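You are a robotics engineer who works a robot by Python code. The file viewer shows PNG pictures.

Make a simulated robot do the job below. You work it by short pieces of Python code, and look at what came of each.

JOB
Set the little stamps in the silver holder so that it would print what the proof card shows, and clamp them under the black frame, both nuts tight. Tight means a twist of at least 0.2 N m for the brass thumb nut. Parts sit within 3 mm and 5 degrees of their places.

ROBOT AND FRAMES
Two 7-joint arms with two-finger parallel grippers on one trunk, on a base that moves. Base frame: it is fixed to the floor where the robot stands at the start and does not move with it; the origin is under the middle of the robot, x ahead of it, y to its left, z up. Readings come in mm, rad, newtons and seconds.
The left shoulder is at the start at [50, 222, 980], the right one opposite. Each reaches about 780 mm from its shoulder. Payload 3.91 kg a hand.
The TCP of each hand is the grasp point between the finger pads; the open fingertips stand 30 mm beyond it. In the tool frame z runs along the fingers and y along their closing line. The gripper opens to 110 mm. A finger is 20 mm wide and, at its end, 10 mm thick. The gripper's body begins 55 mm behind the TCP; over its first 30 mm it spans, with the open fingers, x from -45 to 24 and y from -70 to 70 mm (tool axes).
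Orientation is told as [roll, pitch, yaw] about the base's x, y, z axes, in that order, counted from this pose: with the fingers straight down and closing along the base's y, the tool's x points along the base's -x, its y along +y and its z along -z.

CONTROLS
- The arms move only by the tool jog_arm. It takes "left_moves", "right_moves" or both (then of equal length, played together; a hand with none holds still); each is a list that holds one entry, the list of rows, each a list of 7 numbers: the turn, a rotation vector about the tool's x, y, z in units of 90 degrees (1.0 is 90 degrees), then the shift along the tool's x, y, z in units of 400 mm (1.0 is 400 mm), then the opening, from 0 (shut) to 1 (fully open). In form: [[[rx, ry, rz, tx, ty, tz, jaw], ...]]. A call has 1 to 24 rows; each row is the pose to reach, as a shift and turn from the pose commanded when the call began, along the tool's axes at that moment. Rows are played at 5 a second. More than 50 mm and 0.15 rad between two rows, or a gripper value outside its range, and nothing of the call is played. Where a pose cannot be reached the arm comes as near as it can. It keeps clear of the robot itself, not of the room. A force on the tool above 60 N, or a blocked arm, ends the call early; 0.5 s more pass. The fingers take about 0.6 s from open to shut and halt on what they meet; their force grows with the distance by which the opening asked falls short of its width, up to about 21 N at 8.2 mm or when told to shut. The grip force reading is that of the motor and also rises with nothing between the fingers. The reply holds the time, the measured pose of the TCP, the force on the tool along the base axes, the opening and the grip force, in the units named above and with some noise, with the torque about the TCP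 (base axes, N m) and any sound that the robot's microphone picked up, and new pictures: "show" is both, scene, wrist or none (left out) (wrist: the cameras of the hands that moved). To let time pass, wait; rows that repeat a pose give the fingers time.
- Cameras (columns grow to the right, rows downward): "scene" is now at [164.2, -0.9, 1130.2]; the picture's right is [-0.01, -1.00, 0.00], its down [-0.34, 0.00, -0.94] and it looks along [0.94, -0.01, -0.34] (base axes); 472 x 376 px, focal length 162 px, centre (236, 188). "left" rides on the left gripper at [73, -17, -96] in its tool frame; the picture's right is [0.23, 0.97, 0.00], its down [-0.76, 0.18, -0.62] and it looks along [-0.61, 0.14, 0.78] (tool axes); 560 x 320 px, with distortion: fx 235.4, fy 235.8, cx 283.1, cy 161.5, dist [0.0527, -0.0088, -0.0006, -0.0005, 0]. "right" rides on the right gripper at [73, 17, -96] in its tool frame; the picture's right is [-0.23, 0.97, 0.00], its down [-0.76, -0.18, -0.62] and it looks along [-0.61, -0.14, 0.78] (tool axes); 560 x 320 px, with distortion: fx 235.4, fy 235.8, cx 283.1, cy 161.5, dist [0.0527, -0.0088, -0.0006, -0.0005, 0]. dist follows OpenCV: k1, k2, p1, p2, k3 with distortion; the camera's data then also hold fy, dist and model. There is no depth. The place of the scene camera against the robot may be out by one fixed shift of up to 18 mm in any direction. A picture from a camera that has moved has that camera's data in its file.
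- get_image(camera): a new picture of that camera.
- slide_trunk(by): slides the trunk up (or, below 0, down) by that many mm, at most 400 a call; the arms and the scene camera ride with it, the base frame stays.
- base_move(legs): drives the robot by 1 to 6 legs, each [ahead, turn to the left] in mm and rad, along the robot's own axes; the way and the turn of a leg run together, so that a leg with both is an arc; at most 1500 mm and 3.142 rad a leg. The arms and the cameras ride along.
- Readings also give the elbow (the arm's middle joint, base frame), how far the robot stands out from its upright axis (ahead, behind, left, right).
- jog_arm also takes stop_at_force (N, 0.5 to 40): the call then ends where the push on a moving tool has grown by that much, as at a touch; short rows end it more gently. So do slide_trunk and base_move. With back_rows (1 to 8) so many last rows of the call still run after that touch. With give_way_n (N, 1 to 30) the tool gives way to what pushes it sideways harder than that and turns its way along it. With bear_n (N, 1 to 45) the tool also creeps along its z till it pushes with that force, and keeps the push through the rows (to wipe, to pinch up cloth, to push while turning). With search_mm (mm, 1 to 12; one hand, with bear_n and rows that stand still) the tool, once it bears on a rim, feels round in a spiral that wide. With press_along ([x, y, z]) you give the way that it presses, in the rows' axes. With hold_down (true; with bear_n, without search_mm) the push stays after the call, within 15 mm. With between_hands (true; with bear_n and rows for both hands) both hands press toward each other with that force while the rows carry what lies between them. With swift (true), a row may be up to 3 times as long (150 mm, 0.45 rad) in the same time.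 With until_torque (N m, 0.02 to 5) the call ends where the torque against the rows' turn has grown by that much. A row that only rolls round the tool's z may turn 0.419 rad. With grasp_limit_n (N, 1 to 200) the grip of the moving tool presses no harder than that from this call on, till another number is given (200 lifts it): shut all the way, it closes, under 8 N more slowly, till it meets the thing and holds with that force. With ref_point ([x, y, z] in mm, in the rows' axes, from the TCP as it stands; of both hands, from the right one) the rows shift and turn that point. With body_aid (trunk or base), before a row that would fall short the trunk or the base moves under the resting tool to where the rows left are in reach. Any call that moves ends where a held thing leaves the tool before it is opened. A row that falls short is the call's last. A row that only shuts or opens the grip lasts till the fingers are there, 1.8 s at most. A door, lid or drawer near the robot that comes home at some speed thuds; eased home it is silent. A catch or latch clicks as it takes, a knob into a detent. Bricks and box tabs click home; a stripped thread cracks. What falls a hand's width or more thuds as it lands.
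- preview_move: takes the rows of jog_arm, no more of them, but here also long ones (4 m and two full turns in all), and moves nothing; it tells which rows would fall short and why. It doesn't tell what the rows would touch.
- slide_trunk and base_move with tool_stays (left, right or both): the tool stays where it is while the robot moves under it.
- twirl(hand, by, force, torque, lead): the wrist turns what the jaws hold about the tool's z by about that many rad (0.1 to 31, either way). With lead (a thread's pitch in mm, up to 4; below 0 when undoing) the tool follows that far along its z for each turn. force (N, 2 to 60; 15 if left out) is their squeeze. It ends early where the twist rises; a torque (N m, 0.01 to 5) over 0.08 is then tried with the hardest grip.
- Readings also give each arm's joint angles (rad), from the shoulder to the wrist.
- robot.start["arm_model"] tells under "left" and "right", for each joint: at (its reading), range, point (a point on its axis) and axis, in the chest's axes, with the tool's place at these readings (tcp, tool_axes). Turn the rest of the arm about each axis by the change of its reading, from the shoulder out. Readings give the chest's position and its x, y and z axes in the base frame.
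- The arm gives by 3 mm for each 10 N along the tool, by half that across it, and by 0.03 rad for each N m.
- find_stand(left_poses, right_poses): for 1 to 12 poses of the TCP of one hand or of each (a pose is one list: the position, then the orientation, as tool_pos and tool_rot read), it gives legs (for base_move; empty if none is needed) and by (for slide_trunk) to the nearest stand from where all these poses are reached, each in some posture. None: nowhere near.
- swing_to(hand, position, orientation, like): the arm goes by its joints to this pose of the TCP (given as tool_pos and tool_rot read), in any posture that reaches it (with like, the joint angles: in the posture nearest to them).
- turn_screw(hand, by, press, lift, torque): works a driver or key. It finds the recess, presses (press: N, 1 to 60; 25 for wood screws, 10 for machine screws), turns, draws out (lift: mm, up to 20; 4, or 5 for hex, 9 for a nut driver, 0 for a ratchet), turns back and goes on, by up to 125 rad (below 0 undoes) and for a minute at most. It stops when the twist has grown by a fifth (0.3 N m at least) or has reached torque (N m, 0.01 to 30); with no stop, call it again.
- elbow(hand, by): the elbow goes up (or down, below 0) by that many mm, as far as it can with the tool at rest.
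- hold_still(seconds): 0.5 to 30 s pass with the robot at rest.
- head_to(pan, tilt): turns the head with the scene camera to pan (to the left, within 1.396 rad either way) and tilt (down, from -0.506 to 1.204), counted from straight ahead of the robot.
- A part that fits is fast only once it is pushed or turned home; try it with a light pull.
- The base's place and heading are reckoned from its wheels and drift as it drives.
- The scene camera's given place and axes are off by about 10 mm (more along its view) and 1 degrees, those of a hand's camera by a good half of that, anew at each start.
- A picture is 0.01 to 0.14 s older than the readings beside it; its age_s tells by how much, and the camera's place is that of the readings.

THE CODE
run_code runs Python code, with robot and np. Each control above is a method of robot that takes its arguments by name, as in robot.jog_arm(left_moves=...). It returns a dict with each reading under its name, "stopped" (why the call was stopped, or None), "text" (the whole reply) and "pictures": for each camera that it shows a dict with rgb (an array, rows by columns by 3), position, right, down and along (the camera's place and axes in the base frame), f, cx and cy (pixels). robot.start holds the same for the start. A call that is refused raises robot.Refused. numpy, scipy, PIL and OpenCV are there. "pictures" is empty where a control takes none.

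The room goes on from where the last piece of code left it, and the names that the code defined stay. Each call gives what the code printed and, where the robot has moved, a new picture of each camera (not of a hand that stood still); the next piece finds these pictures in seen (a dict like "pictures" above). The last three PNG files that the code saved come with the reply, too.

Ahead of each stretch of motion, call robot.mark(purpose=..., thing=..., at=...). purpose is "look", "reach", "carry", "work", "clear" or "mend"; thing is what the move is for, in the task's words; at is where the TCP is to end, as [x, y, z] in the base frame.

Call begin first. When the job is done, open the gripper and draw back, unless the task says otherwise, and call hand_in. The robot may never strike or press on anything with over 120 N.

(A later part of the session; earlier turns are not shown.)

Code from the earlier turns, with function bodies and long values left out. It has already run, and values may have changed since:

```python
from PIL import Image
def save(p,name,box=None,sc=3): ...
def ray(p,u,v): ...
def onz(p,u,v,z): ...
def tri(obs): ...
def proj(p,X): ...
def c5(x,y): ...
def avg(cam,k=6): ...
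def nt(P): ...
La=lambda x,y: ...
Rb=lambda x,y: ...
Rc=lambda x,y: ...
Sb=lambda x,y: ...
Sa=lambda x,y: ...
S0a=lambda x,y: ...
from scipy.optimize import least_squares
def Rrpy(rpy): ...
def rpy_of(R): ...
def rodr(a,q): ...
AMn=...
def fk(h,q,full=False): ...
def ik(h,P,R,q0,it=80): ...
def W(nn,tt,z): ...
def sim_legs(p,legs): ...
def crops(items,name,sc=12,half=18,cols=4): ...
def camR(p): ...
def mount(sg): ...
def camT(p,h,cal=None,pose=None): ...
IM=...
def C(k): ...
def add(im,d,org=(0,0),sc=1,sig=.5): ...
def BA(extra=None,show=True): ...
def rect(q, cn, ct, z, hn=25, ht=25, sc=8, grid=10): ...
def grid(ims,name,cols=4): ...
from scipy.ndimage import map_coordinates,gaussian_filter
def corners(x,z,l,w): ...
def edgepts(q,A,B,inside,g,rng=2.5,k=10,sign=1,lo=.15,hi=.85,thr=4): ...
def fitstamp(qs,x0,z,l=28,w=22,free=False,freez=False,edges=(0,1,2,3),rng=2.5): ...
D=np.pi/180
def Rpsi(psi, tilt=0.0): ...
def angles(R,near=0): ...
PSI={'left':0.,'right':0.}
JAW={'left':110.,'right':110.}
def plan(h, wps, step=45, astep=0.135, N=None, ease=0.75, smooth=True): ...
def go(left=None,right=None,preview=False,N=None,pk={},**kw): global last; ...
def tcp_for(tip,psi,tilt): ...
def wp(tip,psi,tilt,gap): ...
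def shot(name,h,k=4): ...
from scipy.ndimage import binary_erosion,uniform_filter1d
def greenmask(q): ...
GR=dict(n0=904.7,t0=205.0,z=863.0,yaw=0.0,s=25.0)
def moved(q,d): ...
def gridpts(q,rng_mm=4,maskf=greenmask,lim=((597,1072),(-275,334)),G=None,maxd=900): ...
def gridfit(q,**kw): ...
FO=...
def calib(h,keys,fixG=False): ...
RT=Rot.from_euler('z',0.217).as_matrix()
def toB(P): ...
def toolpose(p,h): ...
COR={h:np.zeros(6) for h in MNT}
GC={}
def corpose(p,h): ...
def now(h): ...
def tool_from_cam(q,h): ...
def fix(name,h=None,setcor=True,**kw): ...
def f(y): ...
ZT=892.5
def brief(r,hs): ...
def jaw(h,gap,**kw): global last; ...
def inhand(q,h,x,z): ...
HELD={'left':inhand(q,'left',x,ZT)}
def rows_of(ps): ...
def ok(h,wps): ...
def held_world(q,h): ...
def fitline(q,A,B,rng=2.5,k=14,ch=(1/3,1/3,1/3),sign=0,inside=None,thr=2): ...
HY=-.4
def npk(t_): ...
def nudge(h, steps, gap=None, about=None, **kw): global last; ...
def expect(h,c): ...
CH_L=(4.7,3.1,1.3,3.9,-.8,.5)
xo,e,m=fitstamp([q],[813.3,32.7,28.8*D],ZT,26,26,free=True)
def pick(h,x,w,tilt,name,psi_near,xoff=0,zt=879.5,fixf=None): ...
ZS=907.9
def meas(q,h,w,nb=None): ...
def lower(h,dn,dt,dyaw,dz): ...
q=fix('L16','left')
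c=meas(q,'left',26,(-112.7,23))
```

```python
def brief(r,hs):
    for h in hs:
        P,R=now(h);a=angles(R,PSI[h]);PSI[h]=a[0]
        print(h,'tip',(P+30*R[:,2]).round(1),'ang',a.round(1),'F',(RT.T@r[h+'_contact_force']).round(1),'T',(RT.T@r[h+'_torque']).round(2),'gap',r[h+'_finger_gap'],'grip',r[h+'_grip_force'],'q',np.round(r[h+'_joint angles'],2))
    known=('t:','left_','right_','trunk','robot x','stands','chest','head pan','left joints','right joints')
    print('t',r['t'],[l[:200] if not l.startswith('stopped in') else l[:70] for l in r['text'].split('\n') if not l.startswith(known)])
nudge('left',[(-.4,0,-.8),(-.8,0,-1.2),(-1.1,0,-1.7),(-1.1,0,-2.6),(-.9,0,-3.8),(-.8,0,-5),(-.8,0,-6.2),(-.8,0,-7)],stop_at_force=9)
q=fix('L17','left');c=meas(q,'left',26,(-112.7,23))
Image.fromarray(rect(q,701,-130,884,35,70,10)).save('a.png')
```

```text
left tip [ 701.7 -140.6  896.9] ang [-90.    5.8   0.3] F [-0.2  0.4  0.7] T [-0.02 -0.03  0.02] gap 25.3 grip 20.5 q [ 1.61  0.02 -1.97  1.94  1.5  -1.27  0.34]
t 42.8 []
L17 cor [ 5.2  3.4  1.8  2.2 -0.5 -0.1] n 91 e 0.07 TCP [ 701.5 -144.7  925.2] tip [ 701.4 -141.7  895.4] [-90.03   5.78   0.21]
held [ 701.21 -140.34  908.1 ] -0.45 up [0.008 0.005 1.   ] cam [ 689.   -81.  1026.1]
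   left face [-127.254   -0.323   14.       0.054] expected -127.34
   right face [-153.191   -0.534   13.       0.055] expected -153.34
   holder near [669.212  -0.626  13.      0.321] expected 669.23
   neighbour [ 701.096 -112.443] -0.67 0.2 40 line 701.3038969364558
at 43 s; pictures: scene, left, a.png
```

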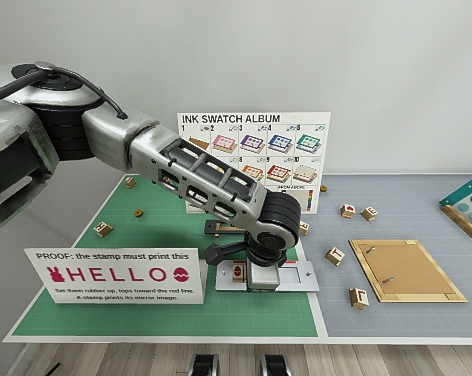

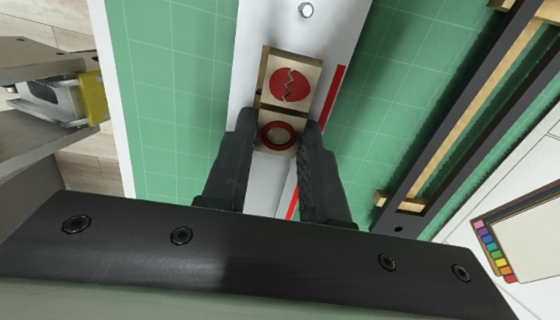

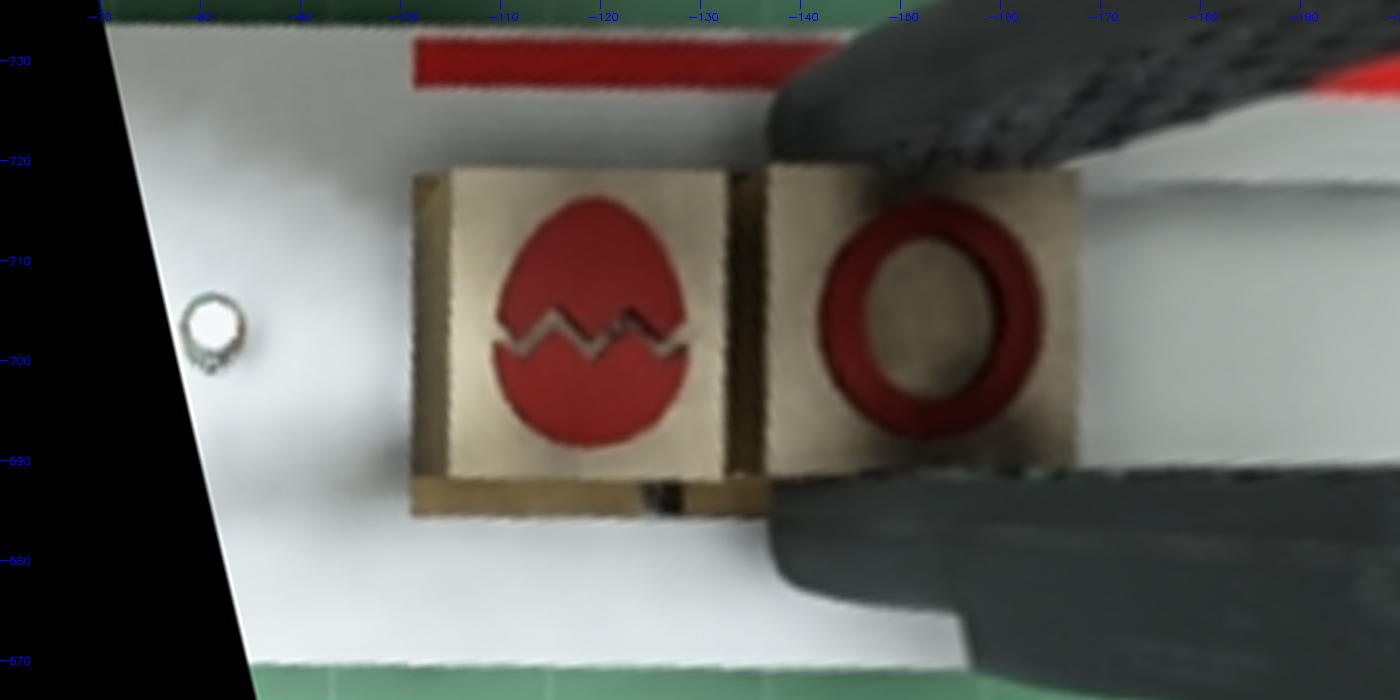

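```python
nudge('left',[(0,1.4,0),(0,2.7,0),(0,3.6,0)],stop_at_force=4)
q=fix('L18','left');c=meas(q,'left',26)
xr,e,m=fitstamp([GC['S2']],[657.6,-373.1,164*D],ZT,26,20,rng=1.5);print(xr,xr[2]/D)
pl=[wp((703,-138,927),-90,6,44),wp((795,-55,962),-92,7,44),wp((880,150,965),-95,8,44),wp((1022,293,910),-98.3,8,44)]
pr=[(745,-350,1200,-40,0,70),(715,-376,1000,-88,0,50),wp((657.6,-373.1,918),-106,0,46)]
expect('right',(4,5,1,0,0,0))
ok('left',pl),ok('right',pr+[wp((657.6,-373.1,879),-106,0,46),wp((665,-365,930),-95,0,46),wp((700,-270,945),-10,0,46),wp((701,-167,906),90,0,46)])
```

```text
left tip [ 701.5 -139.5  894.1] ang [-90.1   5.6   0.2] F [ 0.4 -1.3  3.2] T [-0.04 -0.05 -0.03] gap 25.0 grip 20.5 q [ 1.61  0.03 -1.97  1.95  1.5  -1.27  0.34]
t 43.8 []
L18 cor [ 5.1  3.4  3.   3.8 -1.3  0.2] n 91 e 0.09 TCP [ 701.5 -142.3  925.2] tip [ 701.4 -139.4  895.4] [-90.07   5.65   0.17]
held [ 701.21 -138.02  908.06] -0.5 up [0.007 0.007 1.   ] cam [ 688.9  -78.4 1025.9]
   left face [-123.844   -0.749   14.       0.457] expected -125.02
   right face [-150.874   -0.599   13.       0.106] expected -151.02
   holder near [669.221  -0.584  13.      0.326] expected 669.24
[ 657.69  -373.109    2.863  892.5     26.      20.   ] 164.04041355335303
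16 every row is in reach
43 right hand would fall short: row 9, 10, 11, 12, 13, 18, 19, 20, 21, 22, 23, 24 (row 9: joint 4 at its end (1 is at the shoulder); short by 38.0 mm and 0.122 rad; the last pose is in reach with the trunk moved by -200.0 mm; with body_aid the robot looks for a place from which the rows are in reach)
at 44 s; pictures: scene
```

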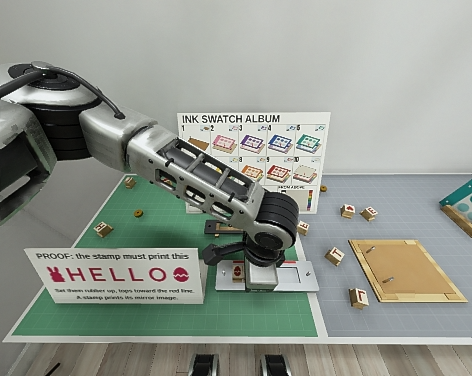

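```python
for q4 in(2.3,2.4,2.513):
    qq=AMn['right']['at'].copy();qq[3]=q4;pp=fk('right',qq,True)[2];print(q4,np.linalg.norm(pp[5]-pp[1]))
for tl in(20,25,30):
    print('B',tl);ok('right',[(760,-350,1200,-40,-tl*.4,70),(735,-360,1000,-88,-tl,50),wp((665,-373.1,912),-106,-tl,46),wp((657.6,-373.1,879),-106,-tl,46),wp((672,-368,925),-102,-tl,46),wp((770,-290,945),-10,-tl,46),wp((720,-180,935),80,-tl,46),wp((701,-167,906),90,-tl,46)])
    print('A',tl);ok('right',[(790,-350,1200,-130,tl*.4,70),(745,-360,1000,-255,tl,50),wp((665,-373.1,912),-286,tl,46),wp((657.6,-373.1,879),-286,tl,46),wp((672,-368,925),-282,tl,46),wp((770,-290,945),-190,tl,46),wp((720,-180,935),-100,tl,46),wp((701,-167,906),-90,tl,46)])
print('left');ok('left',[wp((703,-138,927),-90,6,44),wp((700,-300,935),-100,-20,44),wp((657.6,-373.1,912),-106,-25,46),wp((657.6,-373.1,879),-106,-25,46)])
```

```text
2.3 275.85124238086325
2.4 249.6321924301156
2.513 219.26350774494293
B 20
44 right hand would fall short: row 23, 24 (row 23: the arm would meet the other arm; short by 20.0 mm and 0.227 rad; the last pose is in reach with the trunk moved by -200.0 mm; with body_aid the robot looks for a place from which the rows are in reach)
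A 20
66 right hand would fall short: row 14, 15, 24 (row 14: joint 6, 7 at its end (1 is at the shoulder); short by 33.0 mm and 0.209 rad; the last pose is in reach with the trunk moved by -200.0 mm; with body_aid the robot looks for a place from which the rows are in reach)
B 25
44 right hand would fall short: row 23, 24 (row 23: the arm would meet the other arm; short by 8.0 mm and 0.105 rad; another posture of the arm reaches the last pose; with body_aid the robot looks for a place from which the rows are in reach)
A 25
66 right hand would fall short: row 14, 15, 16, 24 (row 14: joint 6, 7 at its end (1 is at the shoulder); short by 46.0 mm and 0.314 rad; the last pose is in reach with the trunk moved by -150.0 mm; with body_aid the robot looks for a place from which the rows are in reach)
B 30
44 right hand would fall short: row 17, 18, 19, 20, 21, 22, 23 (row 17: joint 4 at its end (1 is at the shoulder); short by 12.0 mm and 0.262 rad; another posture of the arm reaches the last pose; with body_aid the robot looks for a place from which the rows are in reach)
A 30
66 right hand would fall short: row 13, 14, 15, 16, 19, 20, 21, 22, 23, 24 (row 13: joint 6, 7 at its end (1 is at the shoulder); short by 4.0 mm and 0.035 rad; the last pose is in reach with the trunk moved by -150.0 mm; with body_aid the robot looks for a place from which the rows are in reach)
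left
9 every row is in reach
at 44 s; pictures: scene
```

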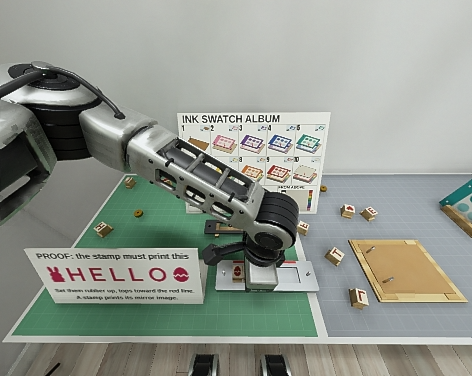

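```python
robot.mark(purpose='clear',thing='O stamp',at=toB(pl[0]))
jaw('left',44)
robot.mark(purpose='reach',thing='the two L stamps',at=toB(wp((657.6,-373.1,879),-106,-20,46)))
pr=[(755,-345,1200,-40,-8,70),(728,-360,1010,-88,-20,50),wp((660,-373.1,914),-106,-20,46)]
go(left=pl,right=pr)
q=fix('L19','left');xl,e,m=fitstamp([q],[1017.3,289.2,-8.3*D],ZT,26,20);print(xl,xl[2]/D,e,m)
q=shot('R19','right');shot('S19','scene')
save(q,'b.png',(0,0,560,240),3)
Image.fromarray(rect(q,700,-360,863,130,130,4,grid=25)).save('a.png')
```

```text
left tip [ 701.6 -139.7  895. ] ang [-90.1   5.7   0.1] F [-1.1 -0.9 -0.5] T [ 0.    0.01 -0.01] gap 44.2 grip 0.1 q [ 1.61  0.03 -1.98  1.95  1.49 -1.27  0.34]
t 44.5 []
left tip [1021.9  293.6  911.6] ang [-98.6   8.5   0.3] F [-0.7 -0.2  0.4] T [-0.01  0.01  0.04] gap 44.2 grip 0.1 q [ 1.51  0.56 -1.95  0.61  1.74 -1.29 -1.67]
right tip [ 659.2 -373.3  913.1] ang [-105.7  -20.    -0.3] F [ 0.2  0.3 -0.3] T [ 0.01  0.02 -0.02] gap 46.4 grip 0.1 q [ 1.69  0.92 -2.19  2.48 -1.85  1.53  0.29]
t 48.4 []
L19 cor [-1.2  0.1  2.9 -2.3 -1.6  2.9] n 166 e 0.12 TCP [1015.1  285.8  941.1] tip [1015.6  290.   911.4] [-98.47   8.11   0.26]
[1017.381  289.423   -0.147  892.5     26.      20.   ] -8.442555645528769 0.2 40
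at 48 s; pictures: scene, right, left, b.png, a.png
```

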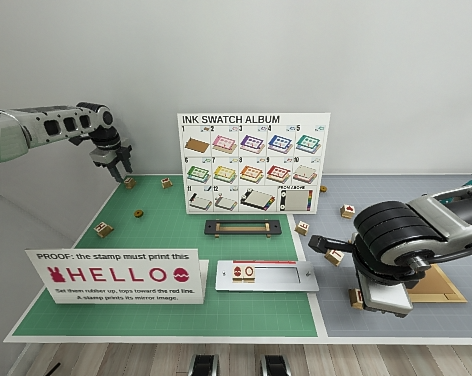

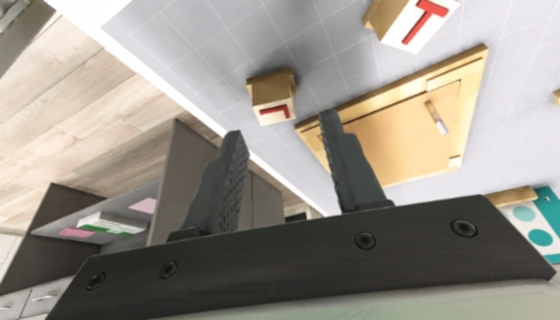

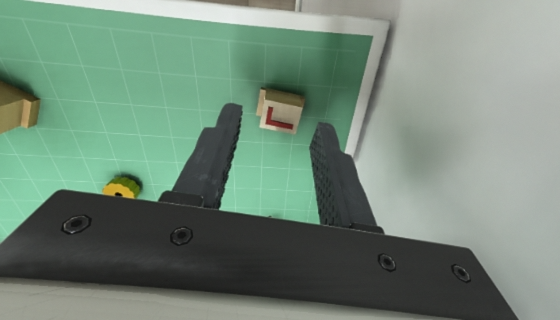

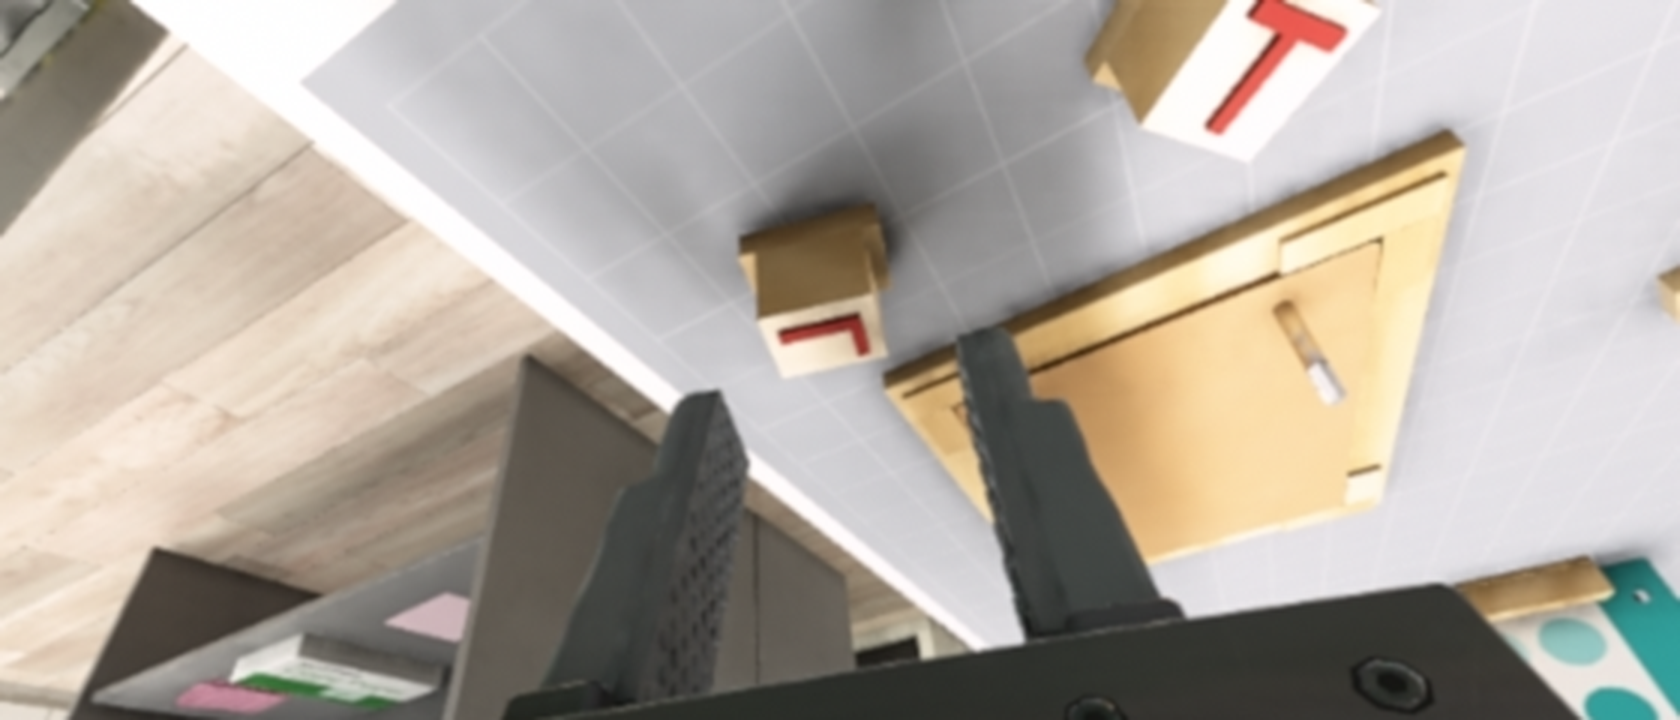

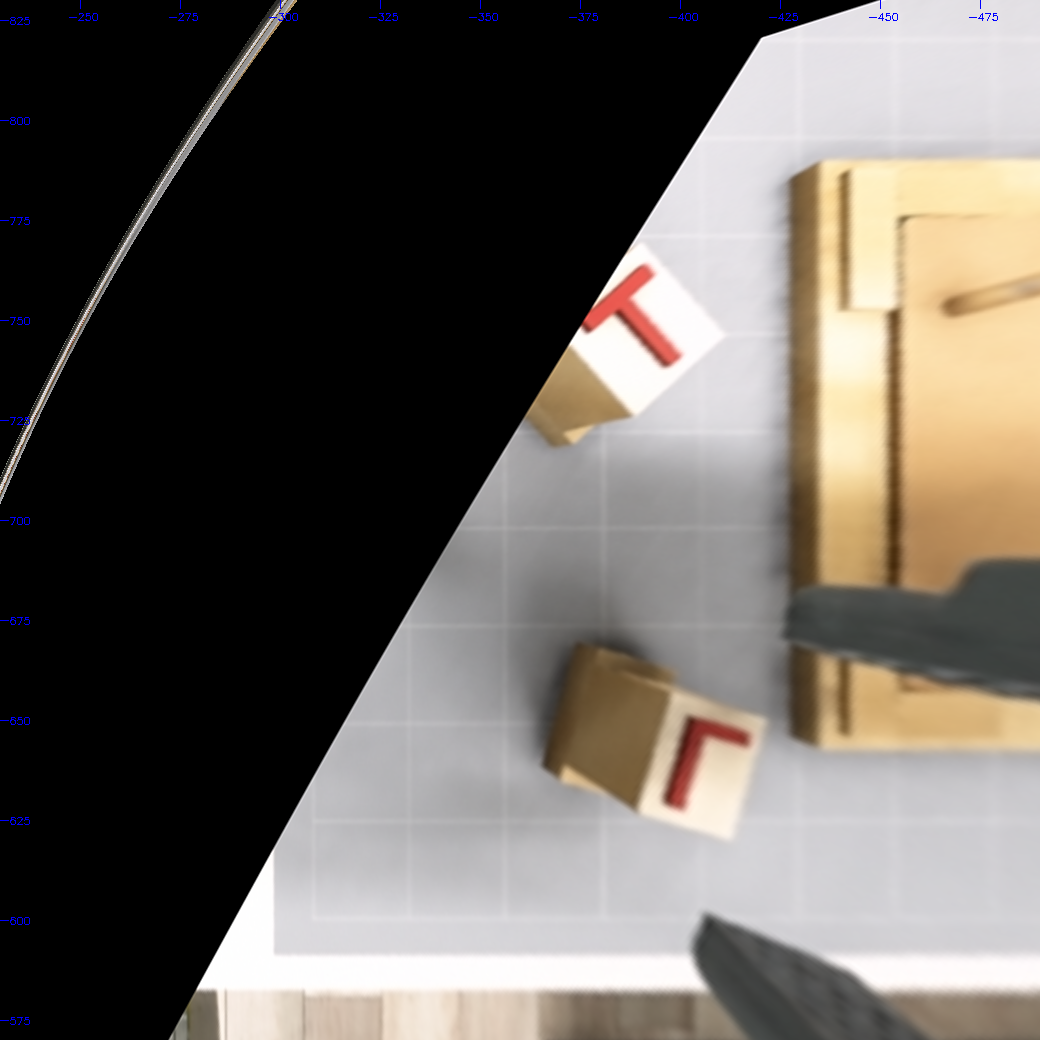

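```python
for k,c in(('R2',(930,-520)),('R2',(760,-350)),('S2',(700,-345)),('S2',(850,-400))):
    im=rect(GC[k],*c,863,55,50,4,grid=0).astype(float)[...,0];hp=np.clip(im-gaussian_filter(im,8),-5,5)
    out=[]
    for ax in(1,0):
        pr=np.median(hp,axis=ax);co=c[1-ax]+(55,50)[1-ax]-(np.arange(len(pr))+.5)/4
        out.append([round(co[i],1) for i in range(20,len(pr)-20) if pr[i]==pr[max(0,i-60):i+60].max()])
    print(k,np.array(out[0]),np.array(out[1]))
crops([(IM['R19'][0],240,143),(IM['R19'][0],325,125),(IM['R19'][0],273,104)],'a.png',sc=12,half=24,cols=3)
ok('right',[wp((657.6,-373.1,879),-106,-20,46),wp((672,-368,925),-102,-20,46),wp((770,-290,945),-10,-20,46),wp((720,-180,935),80,-20,46),wp((701,-167,906),90,-20,46),wp((701,-160,894),90,-20,46)])
```

```text
R2 [979.6 956.6 929.9 904.6 881.6] [-478.1 -502.4 -526.6 -550.9]
R2 [804.4 780.1 753.9 729.1] [-325.6 -350.1 -376.6]
S2 [729.6 705.9 680.1 655.1 654.9 654.6] [-300.1 -300.4 -300.6 -324.6 -349.6 -375.1]
S2 [880.9 855.1 831.1 805.6] [-373.9 -398.4 -423.1]
29 every row is in reach
at 48 s; pictures: scene, a.png
```

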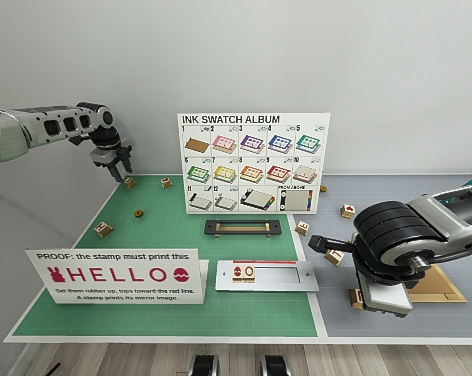

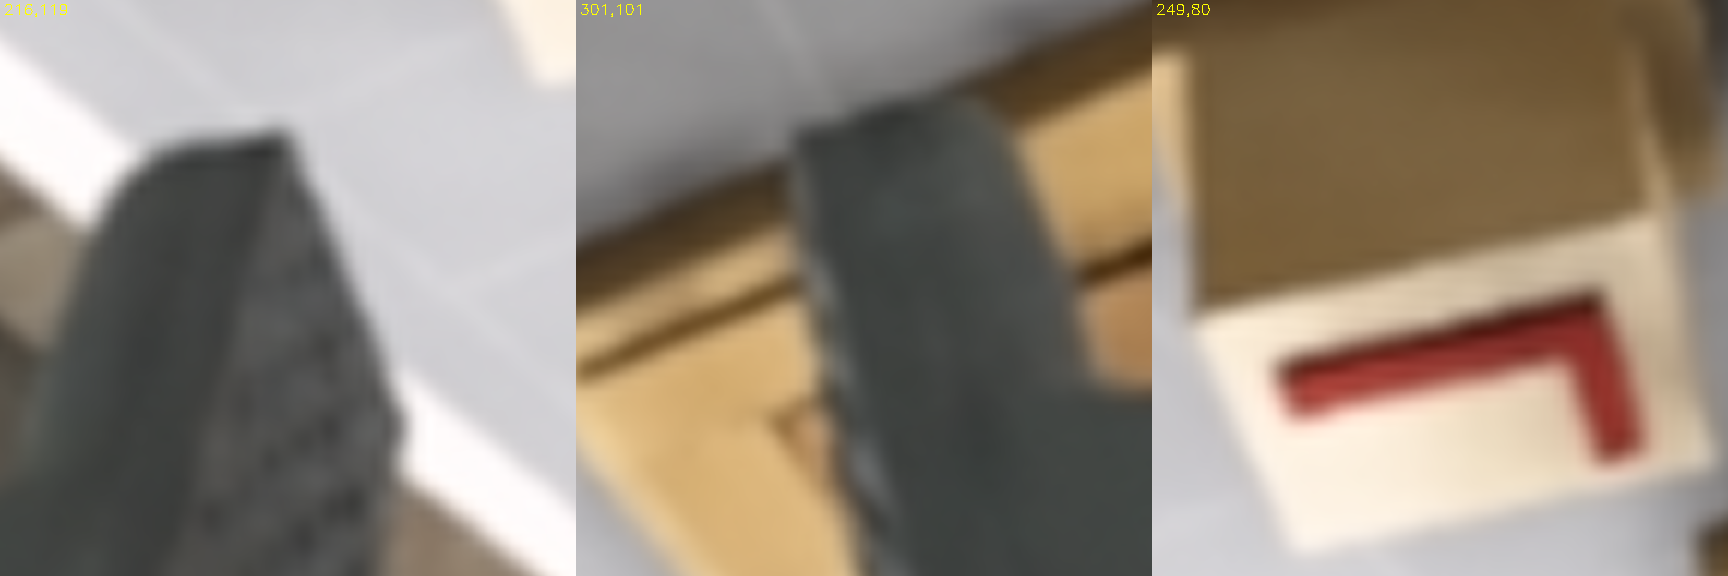

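```python
GR2=dict(GR,t0=-300.3)
def greymask(q):
    a=np.asarray(q['rgb'],float);m=a.mean(2);return binary_erosion((a[...,2]>a[...,0]-1)&(np.ptp(a,axis=2)<.16*m)&(m>112)&(m<238)&(np.arange(a.shape[0])[:,None]<(232 if a.shape[0]==320 else 999)),iterations=4)
def gridfit(q,d0=None,rgs=(5,2)):
    d=np.zeros(6) if d0 is None else np.array(d0,float)
    for rg in rgs:
        parts=[p for p in(gridpts(moved(q,d),rg,lim=((597,1072),(-262,334))),gridpts(moved(q,d),rg,maskf=greymask,lim=((600,1070),(-800,-295)),G=GR2)) if p]
        X,uv,m=[np.concatenate(a) for a in zip(*parts)]
        so=least_squares(lambda y:np.r_[((proj(moved(q,y),X)-uv)*m).sum(1)/.15,y/[5,5,5,.01,.01,.01]],d,loss='soft_l1',x_scale=[1,1,1,.003,.003,.003])
        so=least_squares(lambda y:np.r_[((proj(moved(q,y),X)-uv)*m).sum(1)/.15,y/[5,5,5,.01,.01,.01]],so.x,loss='cauchy',x_scale=[1,1,1,.003,.003,.003]);d=so.x
    return d,(X,uv,m),np.median(np.abs(so.fun))*.15
FO['right']+=[(46.4,1,-1,239.9,129.0),(46.4,-1,-1,249.8,154.2),(46.4,1,1,318.3,111.2)]
q=fix('R19',d0=(4,7,4,0,0,0),rgs=(6,3,2));fix('R2',setcor=False,d0=(4,9,-1,-.006,.002,0))
x=calib('right',['R2','R19'],fixG=False)
def fixr(name,h=None): return fix(name,h,d0=np.r_[COR['right'][:3],0,0,0],rgs=(6,3,2))
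q=fixr('R19')
print(fitstamp([q],xr[:3],ZT,26,20,free=True))
Image.fromarray(rect(q,657.6,-373,ZT)).save('a.png')
```

```text
R19 cor [ 7.3  8.3  3.7  2.   2.6 -1.1] n 79 e 0.11 TCP [ 665.1 -360.   944. ] tip [ 662.4 -369.9  915.8] [-105.72  -19.89   -0.13]
R2 cor [ 4.7  6.9 -2.5 -3.   3.   0.1] n 404 e 0.18 TCP [ 751.8 -221.4 1439.7] tip [ 751.7 -221.5 1409.7] [-0.18  0.15  0.07]
cal [ 1.102  0.761 -0.368  7.753  0.201 12.468] finger [9.7   0.947] grid [-4.699 -7.751 -0.22  -2.897] fres [-0.7  0.  -0.1 -0.1 -0.1  0.2  0.9  0.4  0.1 -0.7  1.2 -0.7 -1.1  0.6]
R2 [-0.317 -0.749 -3.021 -0.116  1.359  0.322]
R19 [ 0.384  0.86   3.023 -1.075  0.319 -0.261]
R19 cor [ 6.9  8.   3.3 -1.2  1.7  2.6] n 79 e 0.11 TCP [ 664.7 -360.4  943.6] tip [ 662.1 -370.3  915.4] [-105.51  -20.06   -0.22]
(array([ 657.212, -372.997,    2.849,  892.5  ,   25.911,   20.091]), 0.15, 40)
at 48 s; pictures: a.png
```

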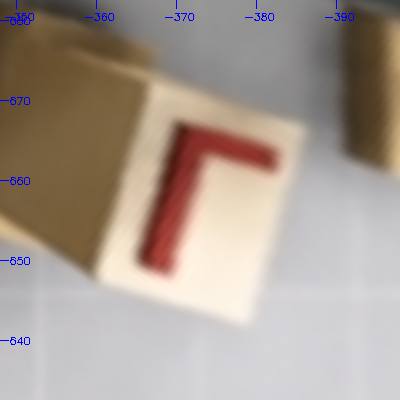

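```python
xr=fitstamp([q],xr[:3],ZT,26,20)[0]
def grasp_wp(h,x,tilt,xoff=0,zt=879.5):
    psi=x[2]/D-90 if h=='left' else x[2]/D+90;psi+=360*np.round((PSI[h]-psi)/360)
    return wp(np.r_[x[:2],zt]+xoff*Rpsi(psi)[:,0],psi,tilt,JAW[h])
def jaws(**g):
    global last
    last=robot.jog_arm(**{h+'_moves':[[[0,0,0,0,0,0,v/110]]] for h,v in g.items()});JAW.update(g);brief(last,g)
FIX={'left':fix,'right':fixr}
def note_held(h,name,x,w):
    q=FIX[h](name,h);P,R=tool_from_cam(q,h)
    y,e,m=fitstamp([q],x[:3],ZT,26,w,edges=(0,2));c,Rs=inhand(q,h,y,ZT);c0=inhand(q,h,x,ZT)[0];c[1]=-.2 if h=='left' else 0
    HELD[h]=(c,Rs);print('held',c,'before',c0,'yaw in hand',y[2]/D-angles(R,PSI[h])[0],e,m);return q
go(left=[grasp_wp('left',xl,8,-1.5)],right=[grasp_wp('right',xr,-20,1.0,878.5)],pk=dict(step=14))
jaws(left=0,right=0)
ql=note_held('left','L20',xl,20);qr=note_held('right','R20',xr,20)
crops([(ql,280,130),(qr,280,135)],'a.png',sc=8,half=50,cols=2)
```

```text
left tip [1018.3  288.2  878.7] ang [-98.2   7.7  -0.4] F [ 0.7 -0.2  0.1] T [-0.01  0.02  0.01] gap 44.2 grip 0.0 q [ 1.44  0.51 -1.94  0.5   1.76 -1.23 -1.71]
right tip [ 659.7 -372.   877.1] ang [-106.8  -19.9   -0.2] F [-0.2 -0.5  0.1] T [ 0.02 -0.02 -0.03] gap 46.4 grip 0.1 q [ 1.55  0.92 -2.19  2.42 -1.98  1.51  0.3 ]
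t 49.9 []
left tip [1018.3  288.   878.3] ang [-98.2   7.7  -0.3] F [-0.8  0.6  0.6] T [ 0.02 -0.03 -0.01] gap 24.8 grip 20.8 q [ 1.44  0.51 -1.94  0.5   1.76 -1.23 -1.71]
right tip [ 659.9 -371.5  878.5] ang [-106.9  -19.9    0.2] F [-0.4  0.3 -0.5] T [0.03 0.   0.01] gap 24.9 grip 20.8 q [ 1.55  0.92 -2.19  2.41 -1.97  1.51  0.3 ]
t 50.9 []
L20 cor [-1.8 -1.   2.2  0.7 -5.3  0.8] n 116 e 0.08 TCP [1016.9  283.   907.4] tip [1017.8  287.   877.7] [-98.37   7.87  -0.52]
held [11.015 -0.2   22.076] before [ 4.328 -0.639 15.663] yaw in hand 102.10794483573369 0.0 0
R20 cor [ 5.8  6.4  3.5 -2.2 -1.5  4.4] n 58 e 0.09 TCP [ 662.  -363.4  906.9] tip [ 659.  -373.2  878.7] [-106.81  -19.93    0.05]
held [-4.965  0.    17.132] before [-4.994 -1.742 17.141] yaw in hand 270.2155150398683 0.09 12
at 51 s; pictures: scene, right, left, a.png
```

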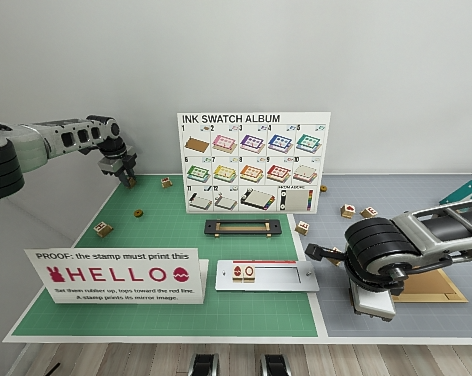

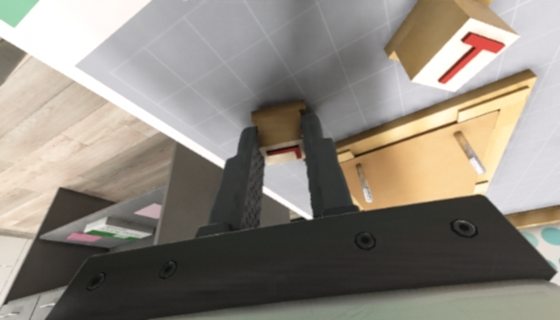

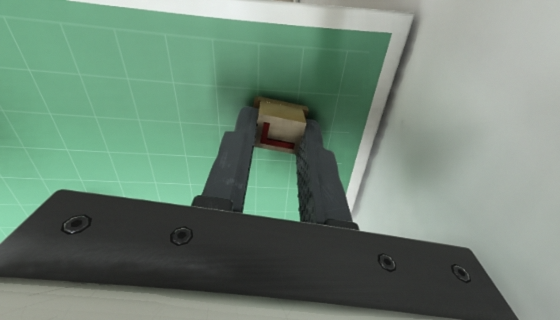

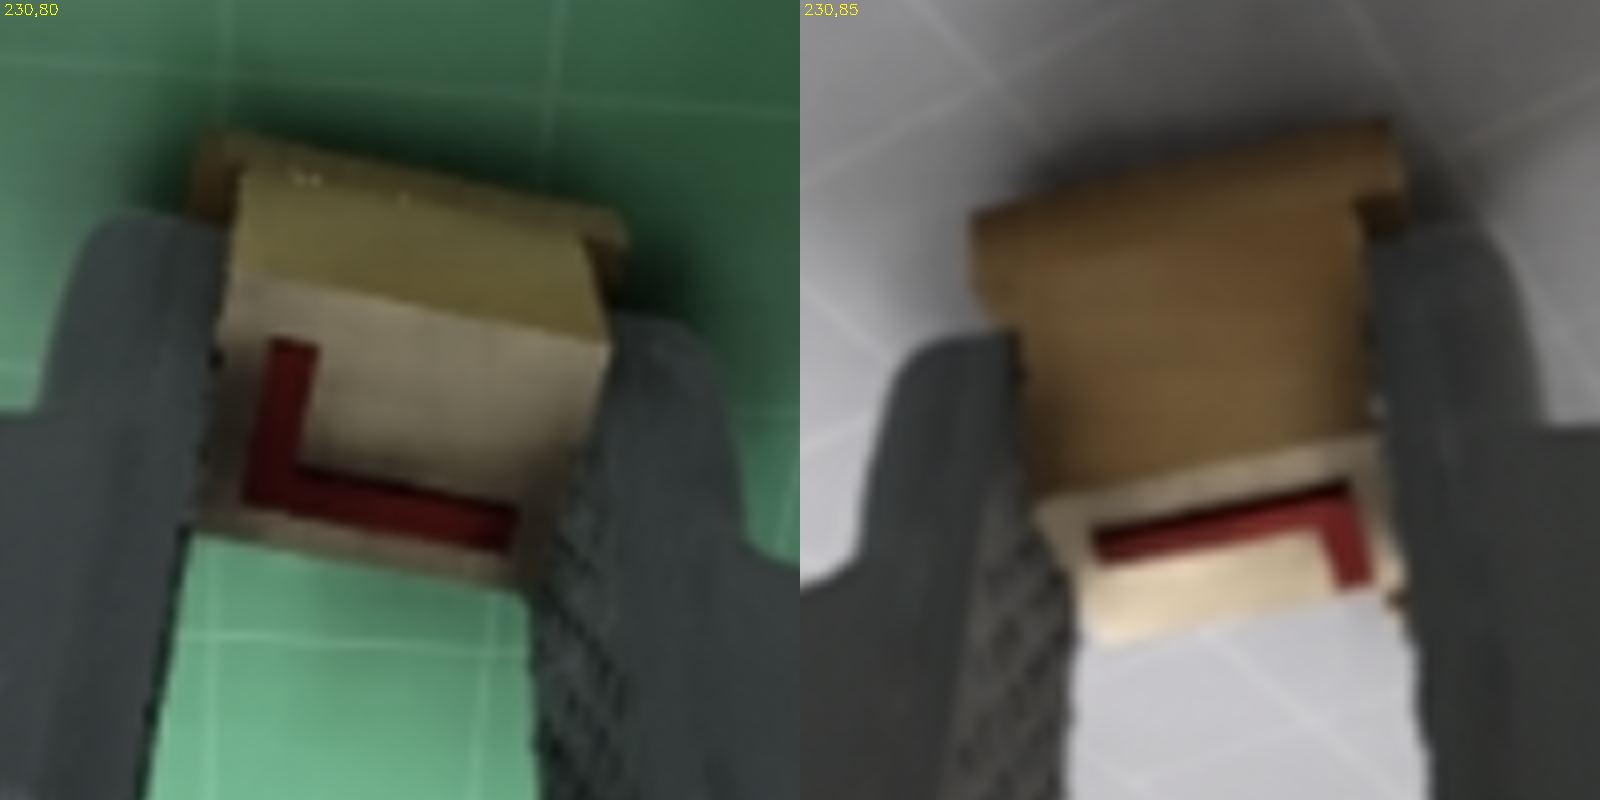

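```python
def set_held(h,q,x):
    P,R=tool_from_cam(q,h);y=np.array(x[:3]);y[2]=(angles(R,PSI[h])[0]+(90 if h=='left' else -90))*D
    c,Rs=inhand(q,h,y,ZT);print('held',h,c.round(2));c[1]=-.2 if h=='left' else 0;HELD[h]=(c,Rs)
set_held('left',ql,xl)
robot.mark(purpose='carry',thing='the two L stamps',at=toB(wp((701,-160,894),90,-20,0)))
expect('right',(6,7,3.4,-1,0,3))
go(left=[wp((1010,284,925),-98,8,0),wp((860,110,962),-92,8,0)],right=[wp((672,-368,925),-102,-20,0),wp((768,-290,948),-10,-20,0),wp((718,-184,938),80,-20,0),wp((701,-169,907),89.6,-20,0)])
q=fixr('R21','right');c=meas(q,'right',20,(-138,26))
Image.fromarray(rect(q,701,-170,884,40,70,10)).save('a.png')
save(q,'b.png',(160,0,420,220),5)
```

```text
held left [ 4.33 -0.64 15.66]
left tip [857.7 108.3 963.1] ang [-92.   8.   0.] F [-0.1 -0.5 -0.5] T [-0.01 -0.02  0.01] gap 24.8 grip 21.5 q [ 1.81  0.78 -2.02  1.82  1.6  -1.38 -0.6 ]
right tip [ 699.9 -170.3  908.7] ang [ 89.7 -19.8   0.2] F [-0.  -0.1 -0.2] T [-0.   -0.01  0.01] gap 24.9 grip 21.0 q [ 1.8   0.58 -2.27  2.36 -1.98  0.7  -2.84]
t 57.3 []
R21 cor [5.4 5.1 4.1 1.4 0.8 4.6] n 134 e 0.12 TCP [ 699.1 -182.3  937.6] tip [ 699.2 -172.1  909.4] [ 89.78 -19.9    0.12]
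held [ 699.21 -171.77  923.23] -0.01 up [-0.001  0.001  1.   ] cam [ 680.9 -284.1 1001.1]
   left face [-162.041    2.388    7.       1.406] expected -161.77
   right face [-181.633   -0.648   10.       0.339] expected -181.77
   holder near [669.015  -0.303  14.      0.056] expected 669.01
   neighbour [ 702.081 -137.458] 3.05 0.44 27 line 701.1287909315349
at 57 s; pictures: scene, right, left, a.png, b.png
```

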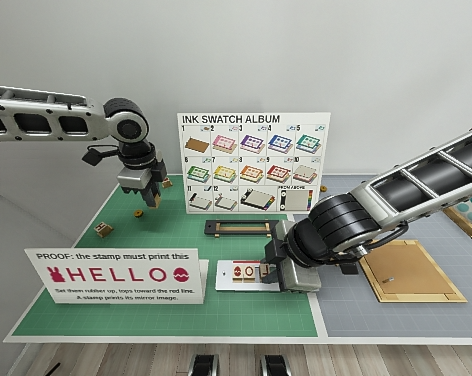

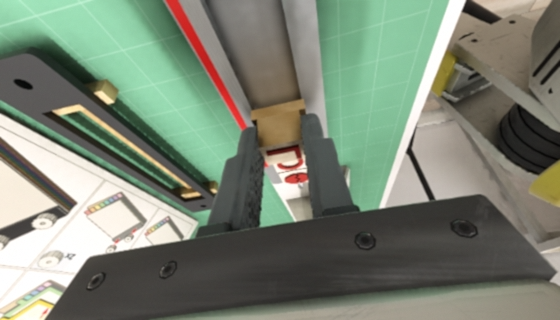

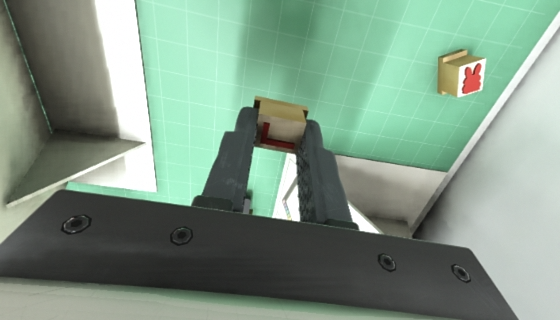

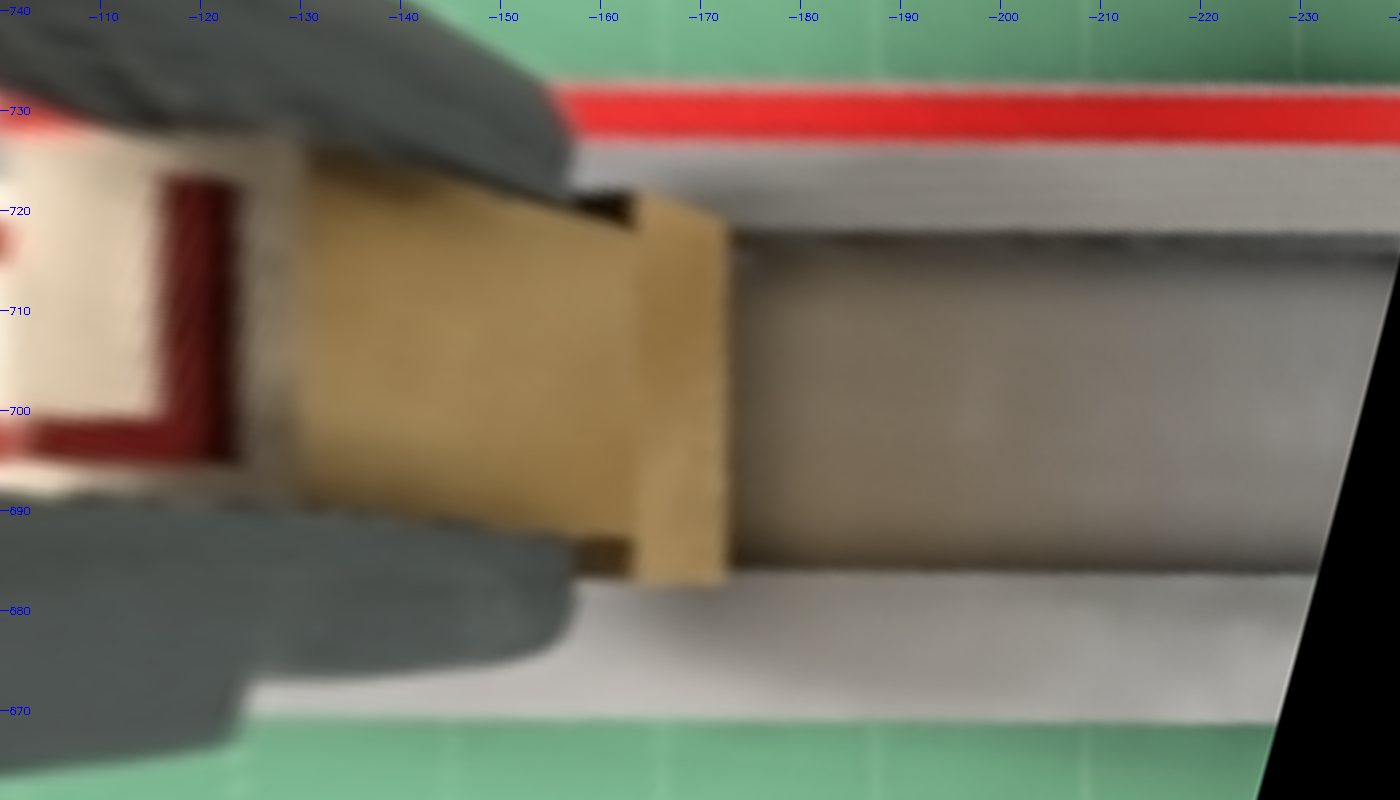

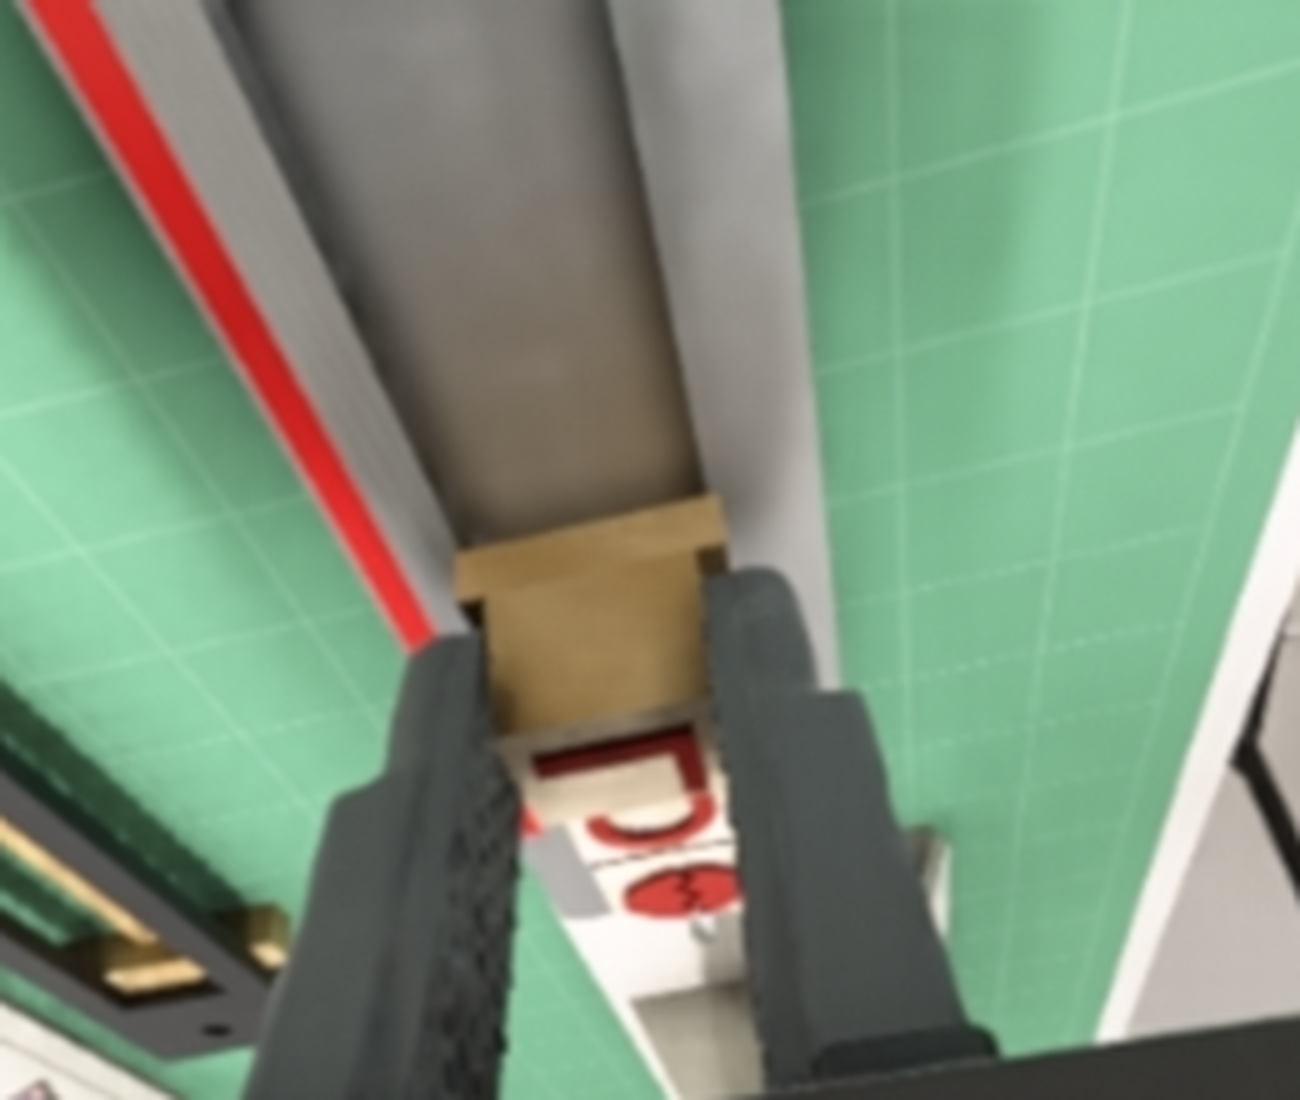

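```python
nudge('right',[(.9,3.5,-3,-.1),(1.65,7,-7.5,-.25)])
q=fixr('R22','right');c=meas(q,'right',20)
dn=npk(c[1])-c[0]-.05;print('dn',dn)
lower('right',dn,0,0,c[2]-ZS)
q=fixr('R23','right');c=meas(q,'right',20)
Image.fromarray(rect(q,701,-170,884,40,70,8)).save('a.png')
```

```text
right tip [ 702.1 -166.8  902.3] ang [ 89.2 -19.9   0.2] F [-0.5  0.2  0.2] T [ 0.02  0.04 -0.01] gap 24.9 grip 21.3 q [ 1.77  0.55 -2.26  2.33 -2.    0.7  -2.81]
t 58.1 []
R22 cor [4.7 6.6 3.5 0.8 3.4 4.3] n 131 e 0.11 TCP [ 701.1 -175.6  930. ] tip [ 701.3 -165.4  901.7] [ 89.2  -19.88   0.06]
held [ 701.3  -165.09  915.54] -0.58 up [-0.     0.001  1.   ] cam [ 681.9 -277.2  993.5]
   left face [-154.221   -3.171   12.       1.613] expected -155.09
   right face [-174.956   -2.025    7.       0.235] expected -175.09
   holder near [669.056  -0.406  14.      0.06 ] expected 669.05
dn -0.41079303699477804
right tip [ 700.5 -163.8  893.6] ang [ 89.1 -19.9   0. ] F [-0.3 -0.2 -0.4] T [ 0.01 -0.02 -0.01] gap 24.9 grip 20.8 q [ 1.74  0.55 -2.26  2.32 -2.03  0.7  -2.8 ]
t 60.0 ['stopped in row 7 (right hand): the force on the tool changed by as muc']
R23 cor [5.  5.7 4.6 1.2 1.3 4.3] n 133 e 0.11 TCP [ 700.6 -174.9  922.9] tip [ 700.8 -164.7  894.7] [ 89.14 -19.89   0.13]
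held [ 700.77 -164.39  908.49] -0.64 up [-0.001  0.001  1.   ] cam [ 681.2 -276.5  986.4]
   left face [-151.832   -0.707   14.       0.744] expected -154.39
   right face [-174.382   -1.255   10.       0.24 ] expected -174.39
   holder near [668.995  -0.382  14.      0.264] expected 669.06
at 60 s; pictures: scene, right, a.png
```

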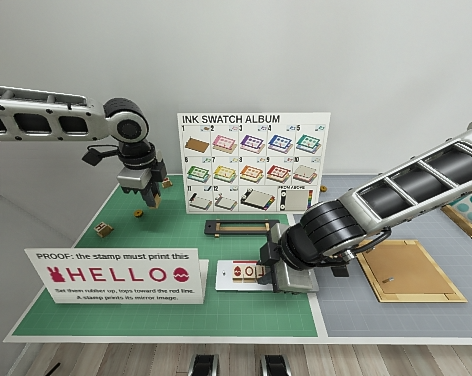

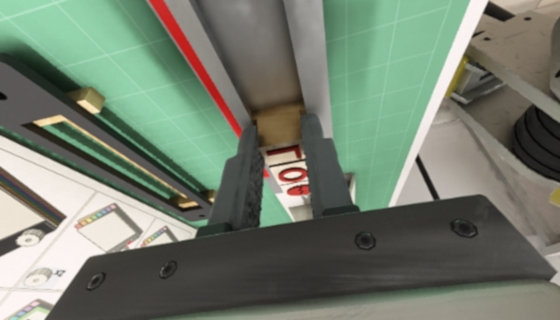

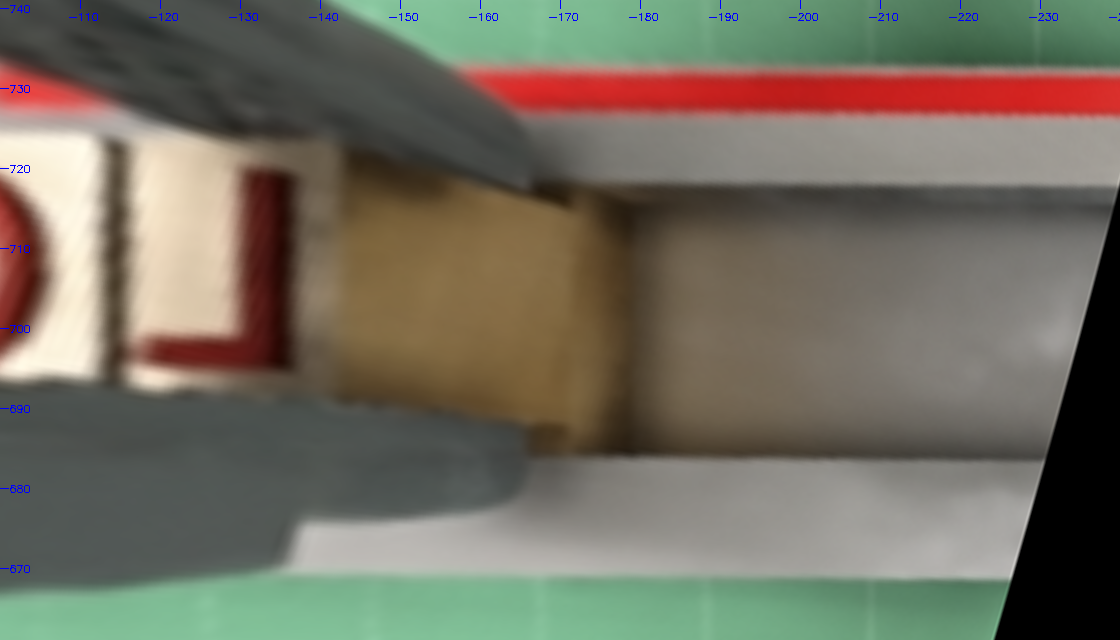

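```python
nudge('right',[(0,1.8,0),(0,3.5,0),(0,4.8,0)],stop_at_force=4)
q=fixr('R24','right');c=meas(q,'right',20)
xE,e,m=fitstamp([GC['S2'],GC['R2']],[877.5,-521,200*D],ZT,26,23,free=True,rng=1.5);print(xE,xE[2]/D)
pr=[wp((702,-170,926),89,-20,44),wp((770,-350,950),20,-12,44),wp((877.5,-521,912),-70,-6,46)]
ok('right',pr+[wp((877.5,-521,879),-70,-6,46),wp((870,-510,930),-66,-6,46),wp((790,-350,950),10,-6,46),wp((710,-215,935),85,-6,46),wp((701,-202,895),90,-6,46)])
```

```text
right tip [ 700.2 -158.9  894.6] ang [ 89.1 -19.8  -0.1] F [ 0.6  0.2 -0.1] T [-0.02  0.07  0.01] gap 24.9 grip 20.9 q [ 1.74  0.53 -2.26  2.31 -2.03  0.71 -2.79]
t 61.0 []
R24 cor [ 5.8  5.   4.8  1.2 -0.   4.4] n 124 e 0.11 TCP [ 700.9 -169.8  923. ] tip [ 701.  -159.6  894.8] [ 89.13 -19.8   -0.02]
held [ 701.05 -159.33  908.57] -0.65 up [0.001 0.002 1.   ] cam [ 681.7 -271.3  986.7]
   left face [-151.102   -2.816    5.       1.008] expected -149.33
   right face [-169.203   -2.362   11.       0.299] expected -169.33
   holder near [669.052  -0.479  14.      0.276] expected 669.09
[ 876.58  -519.195    3.487  892.5     27.767   24.631] 199.78095212555343
46 every row is in reach
at 61 s; pictures: scene, right
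```

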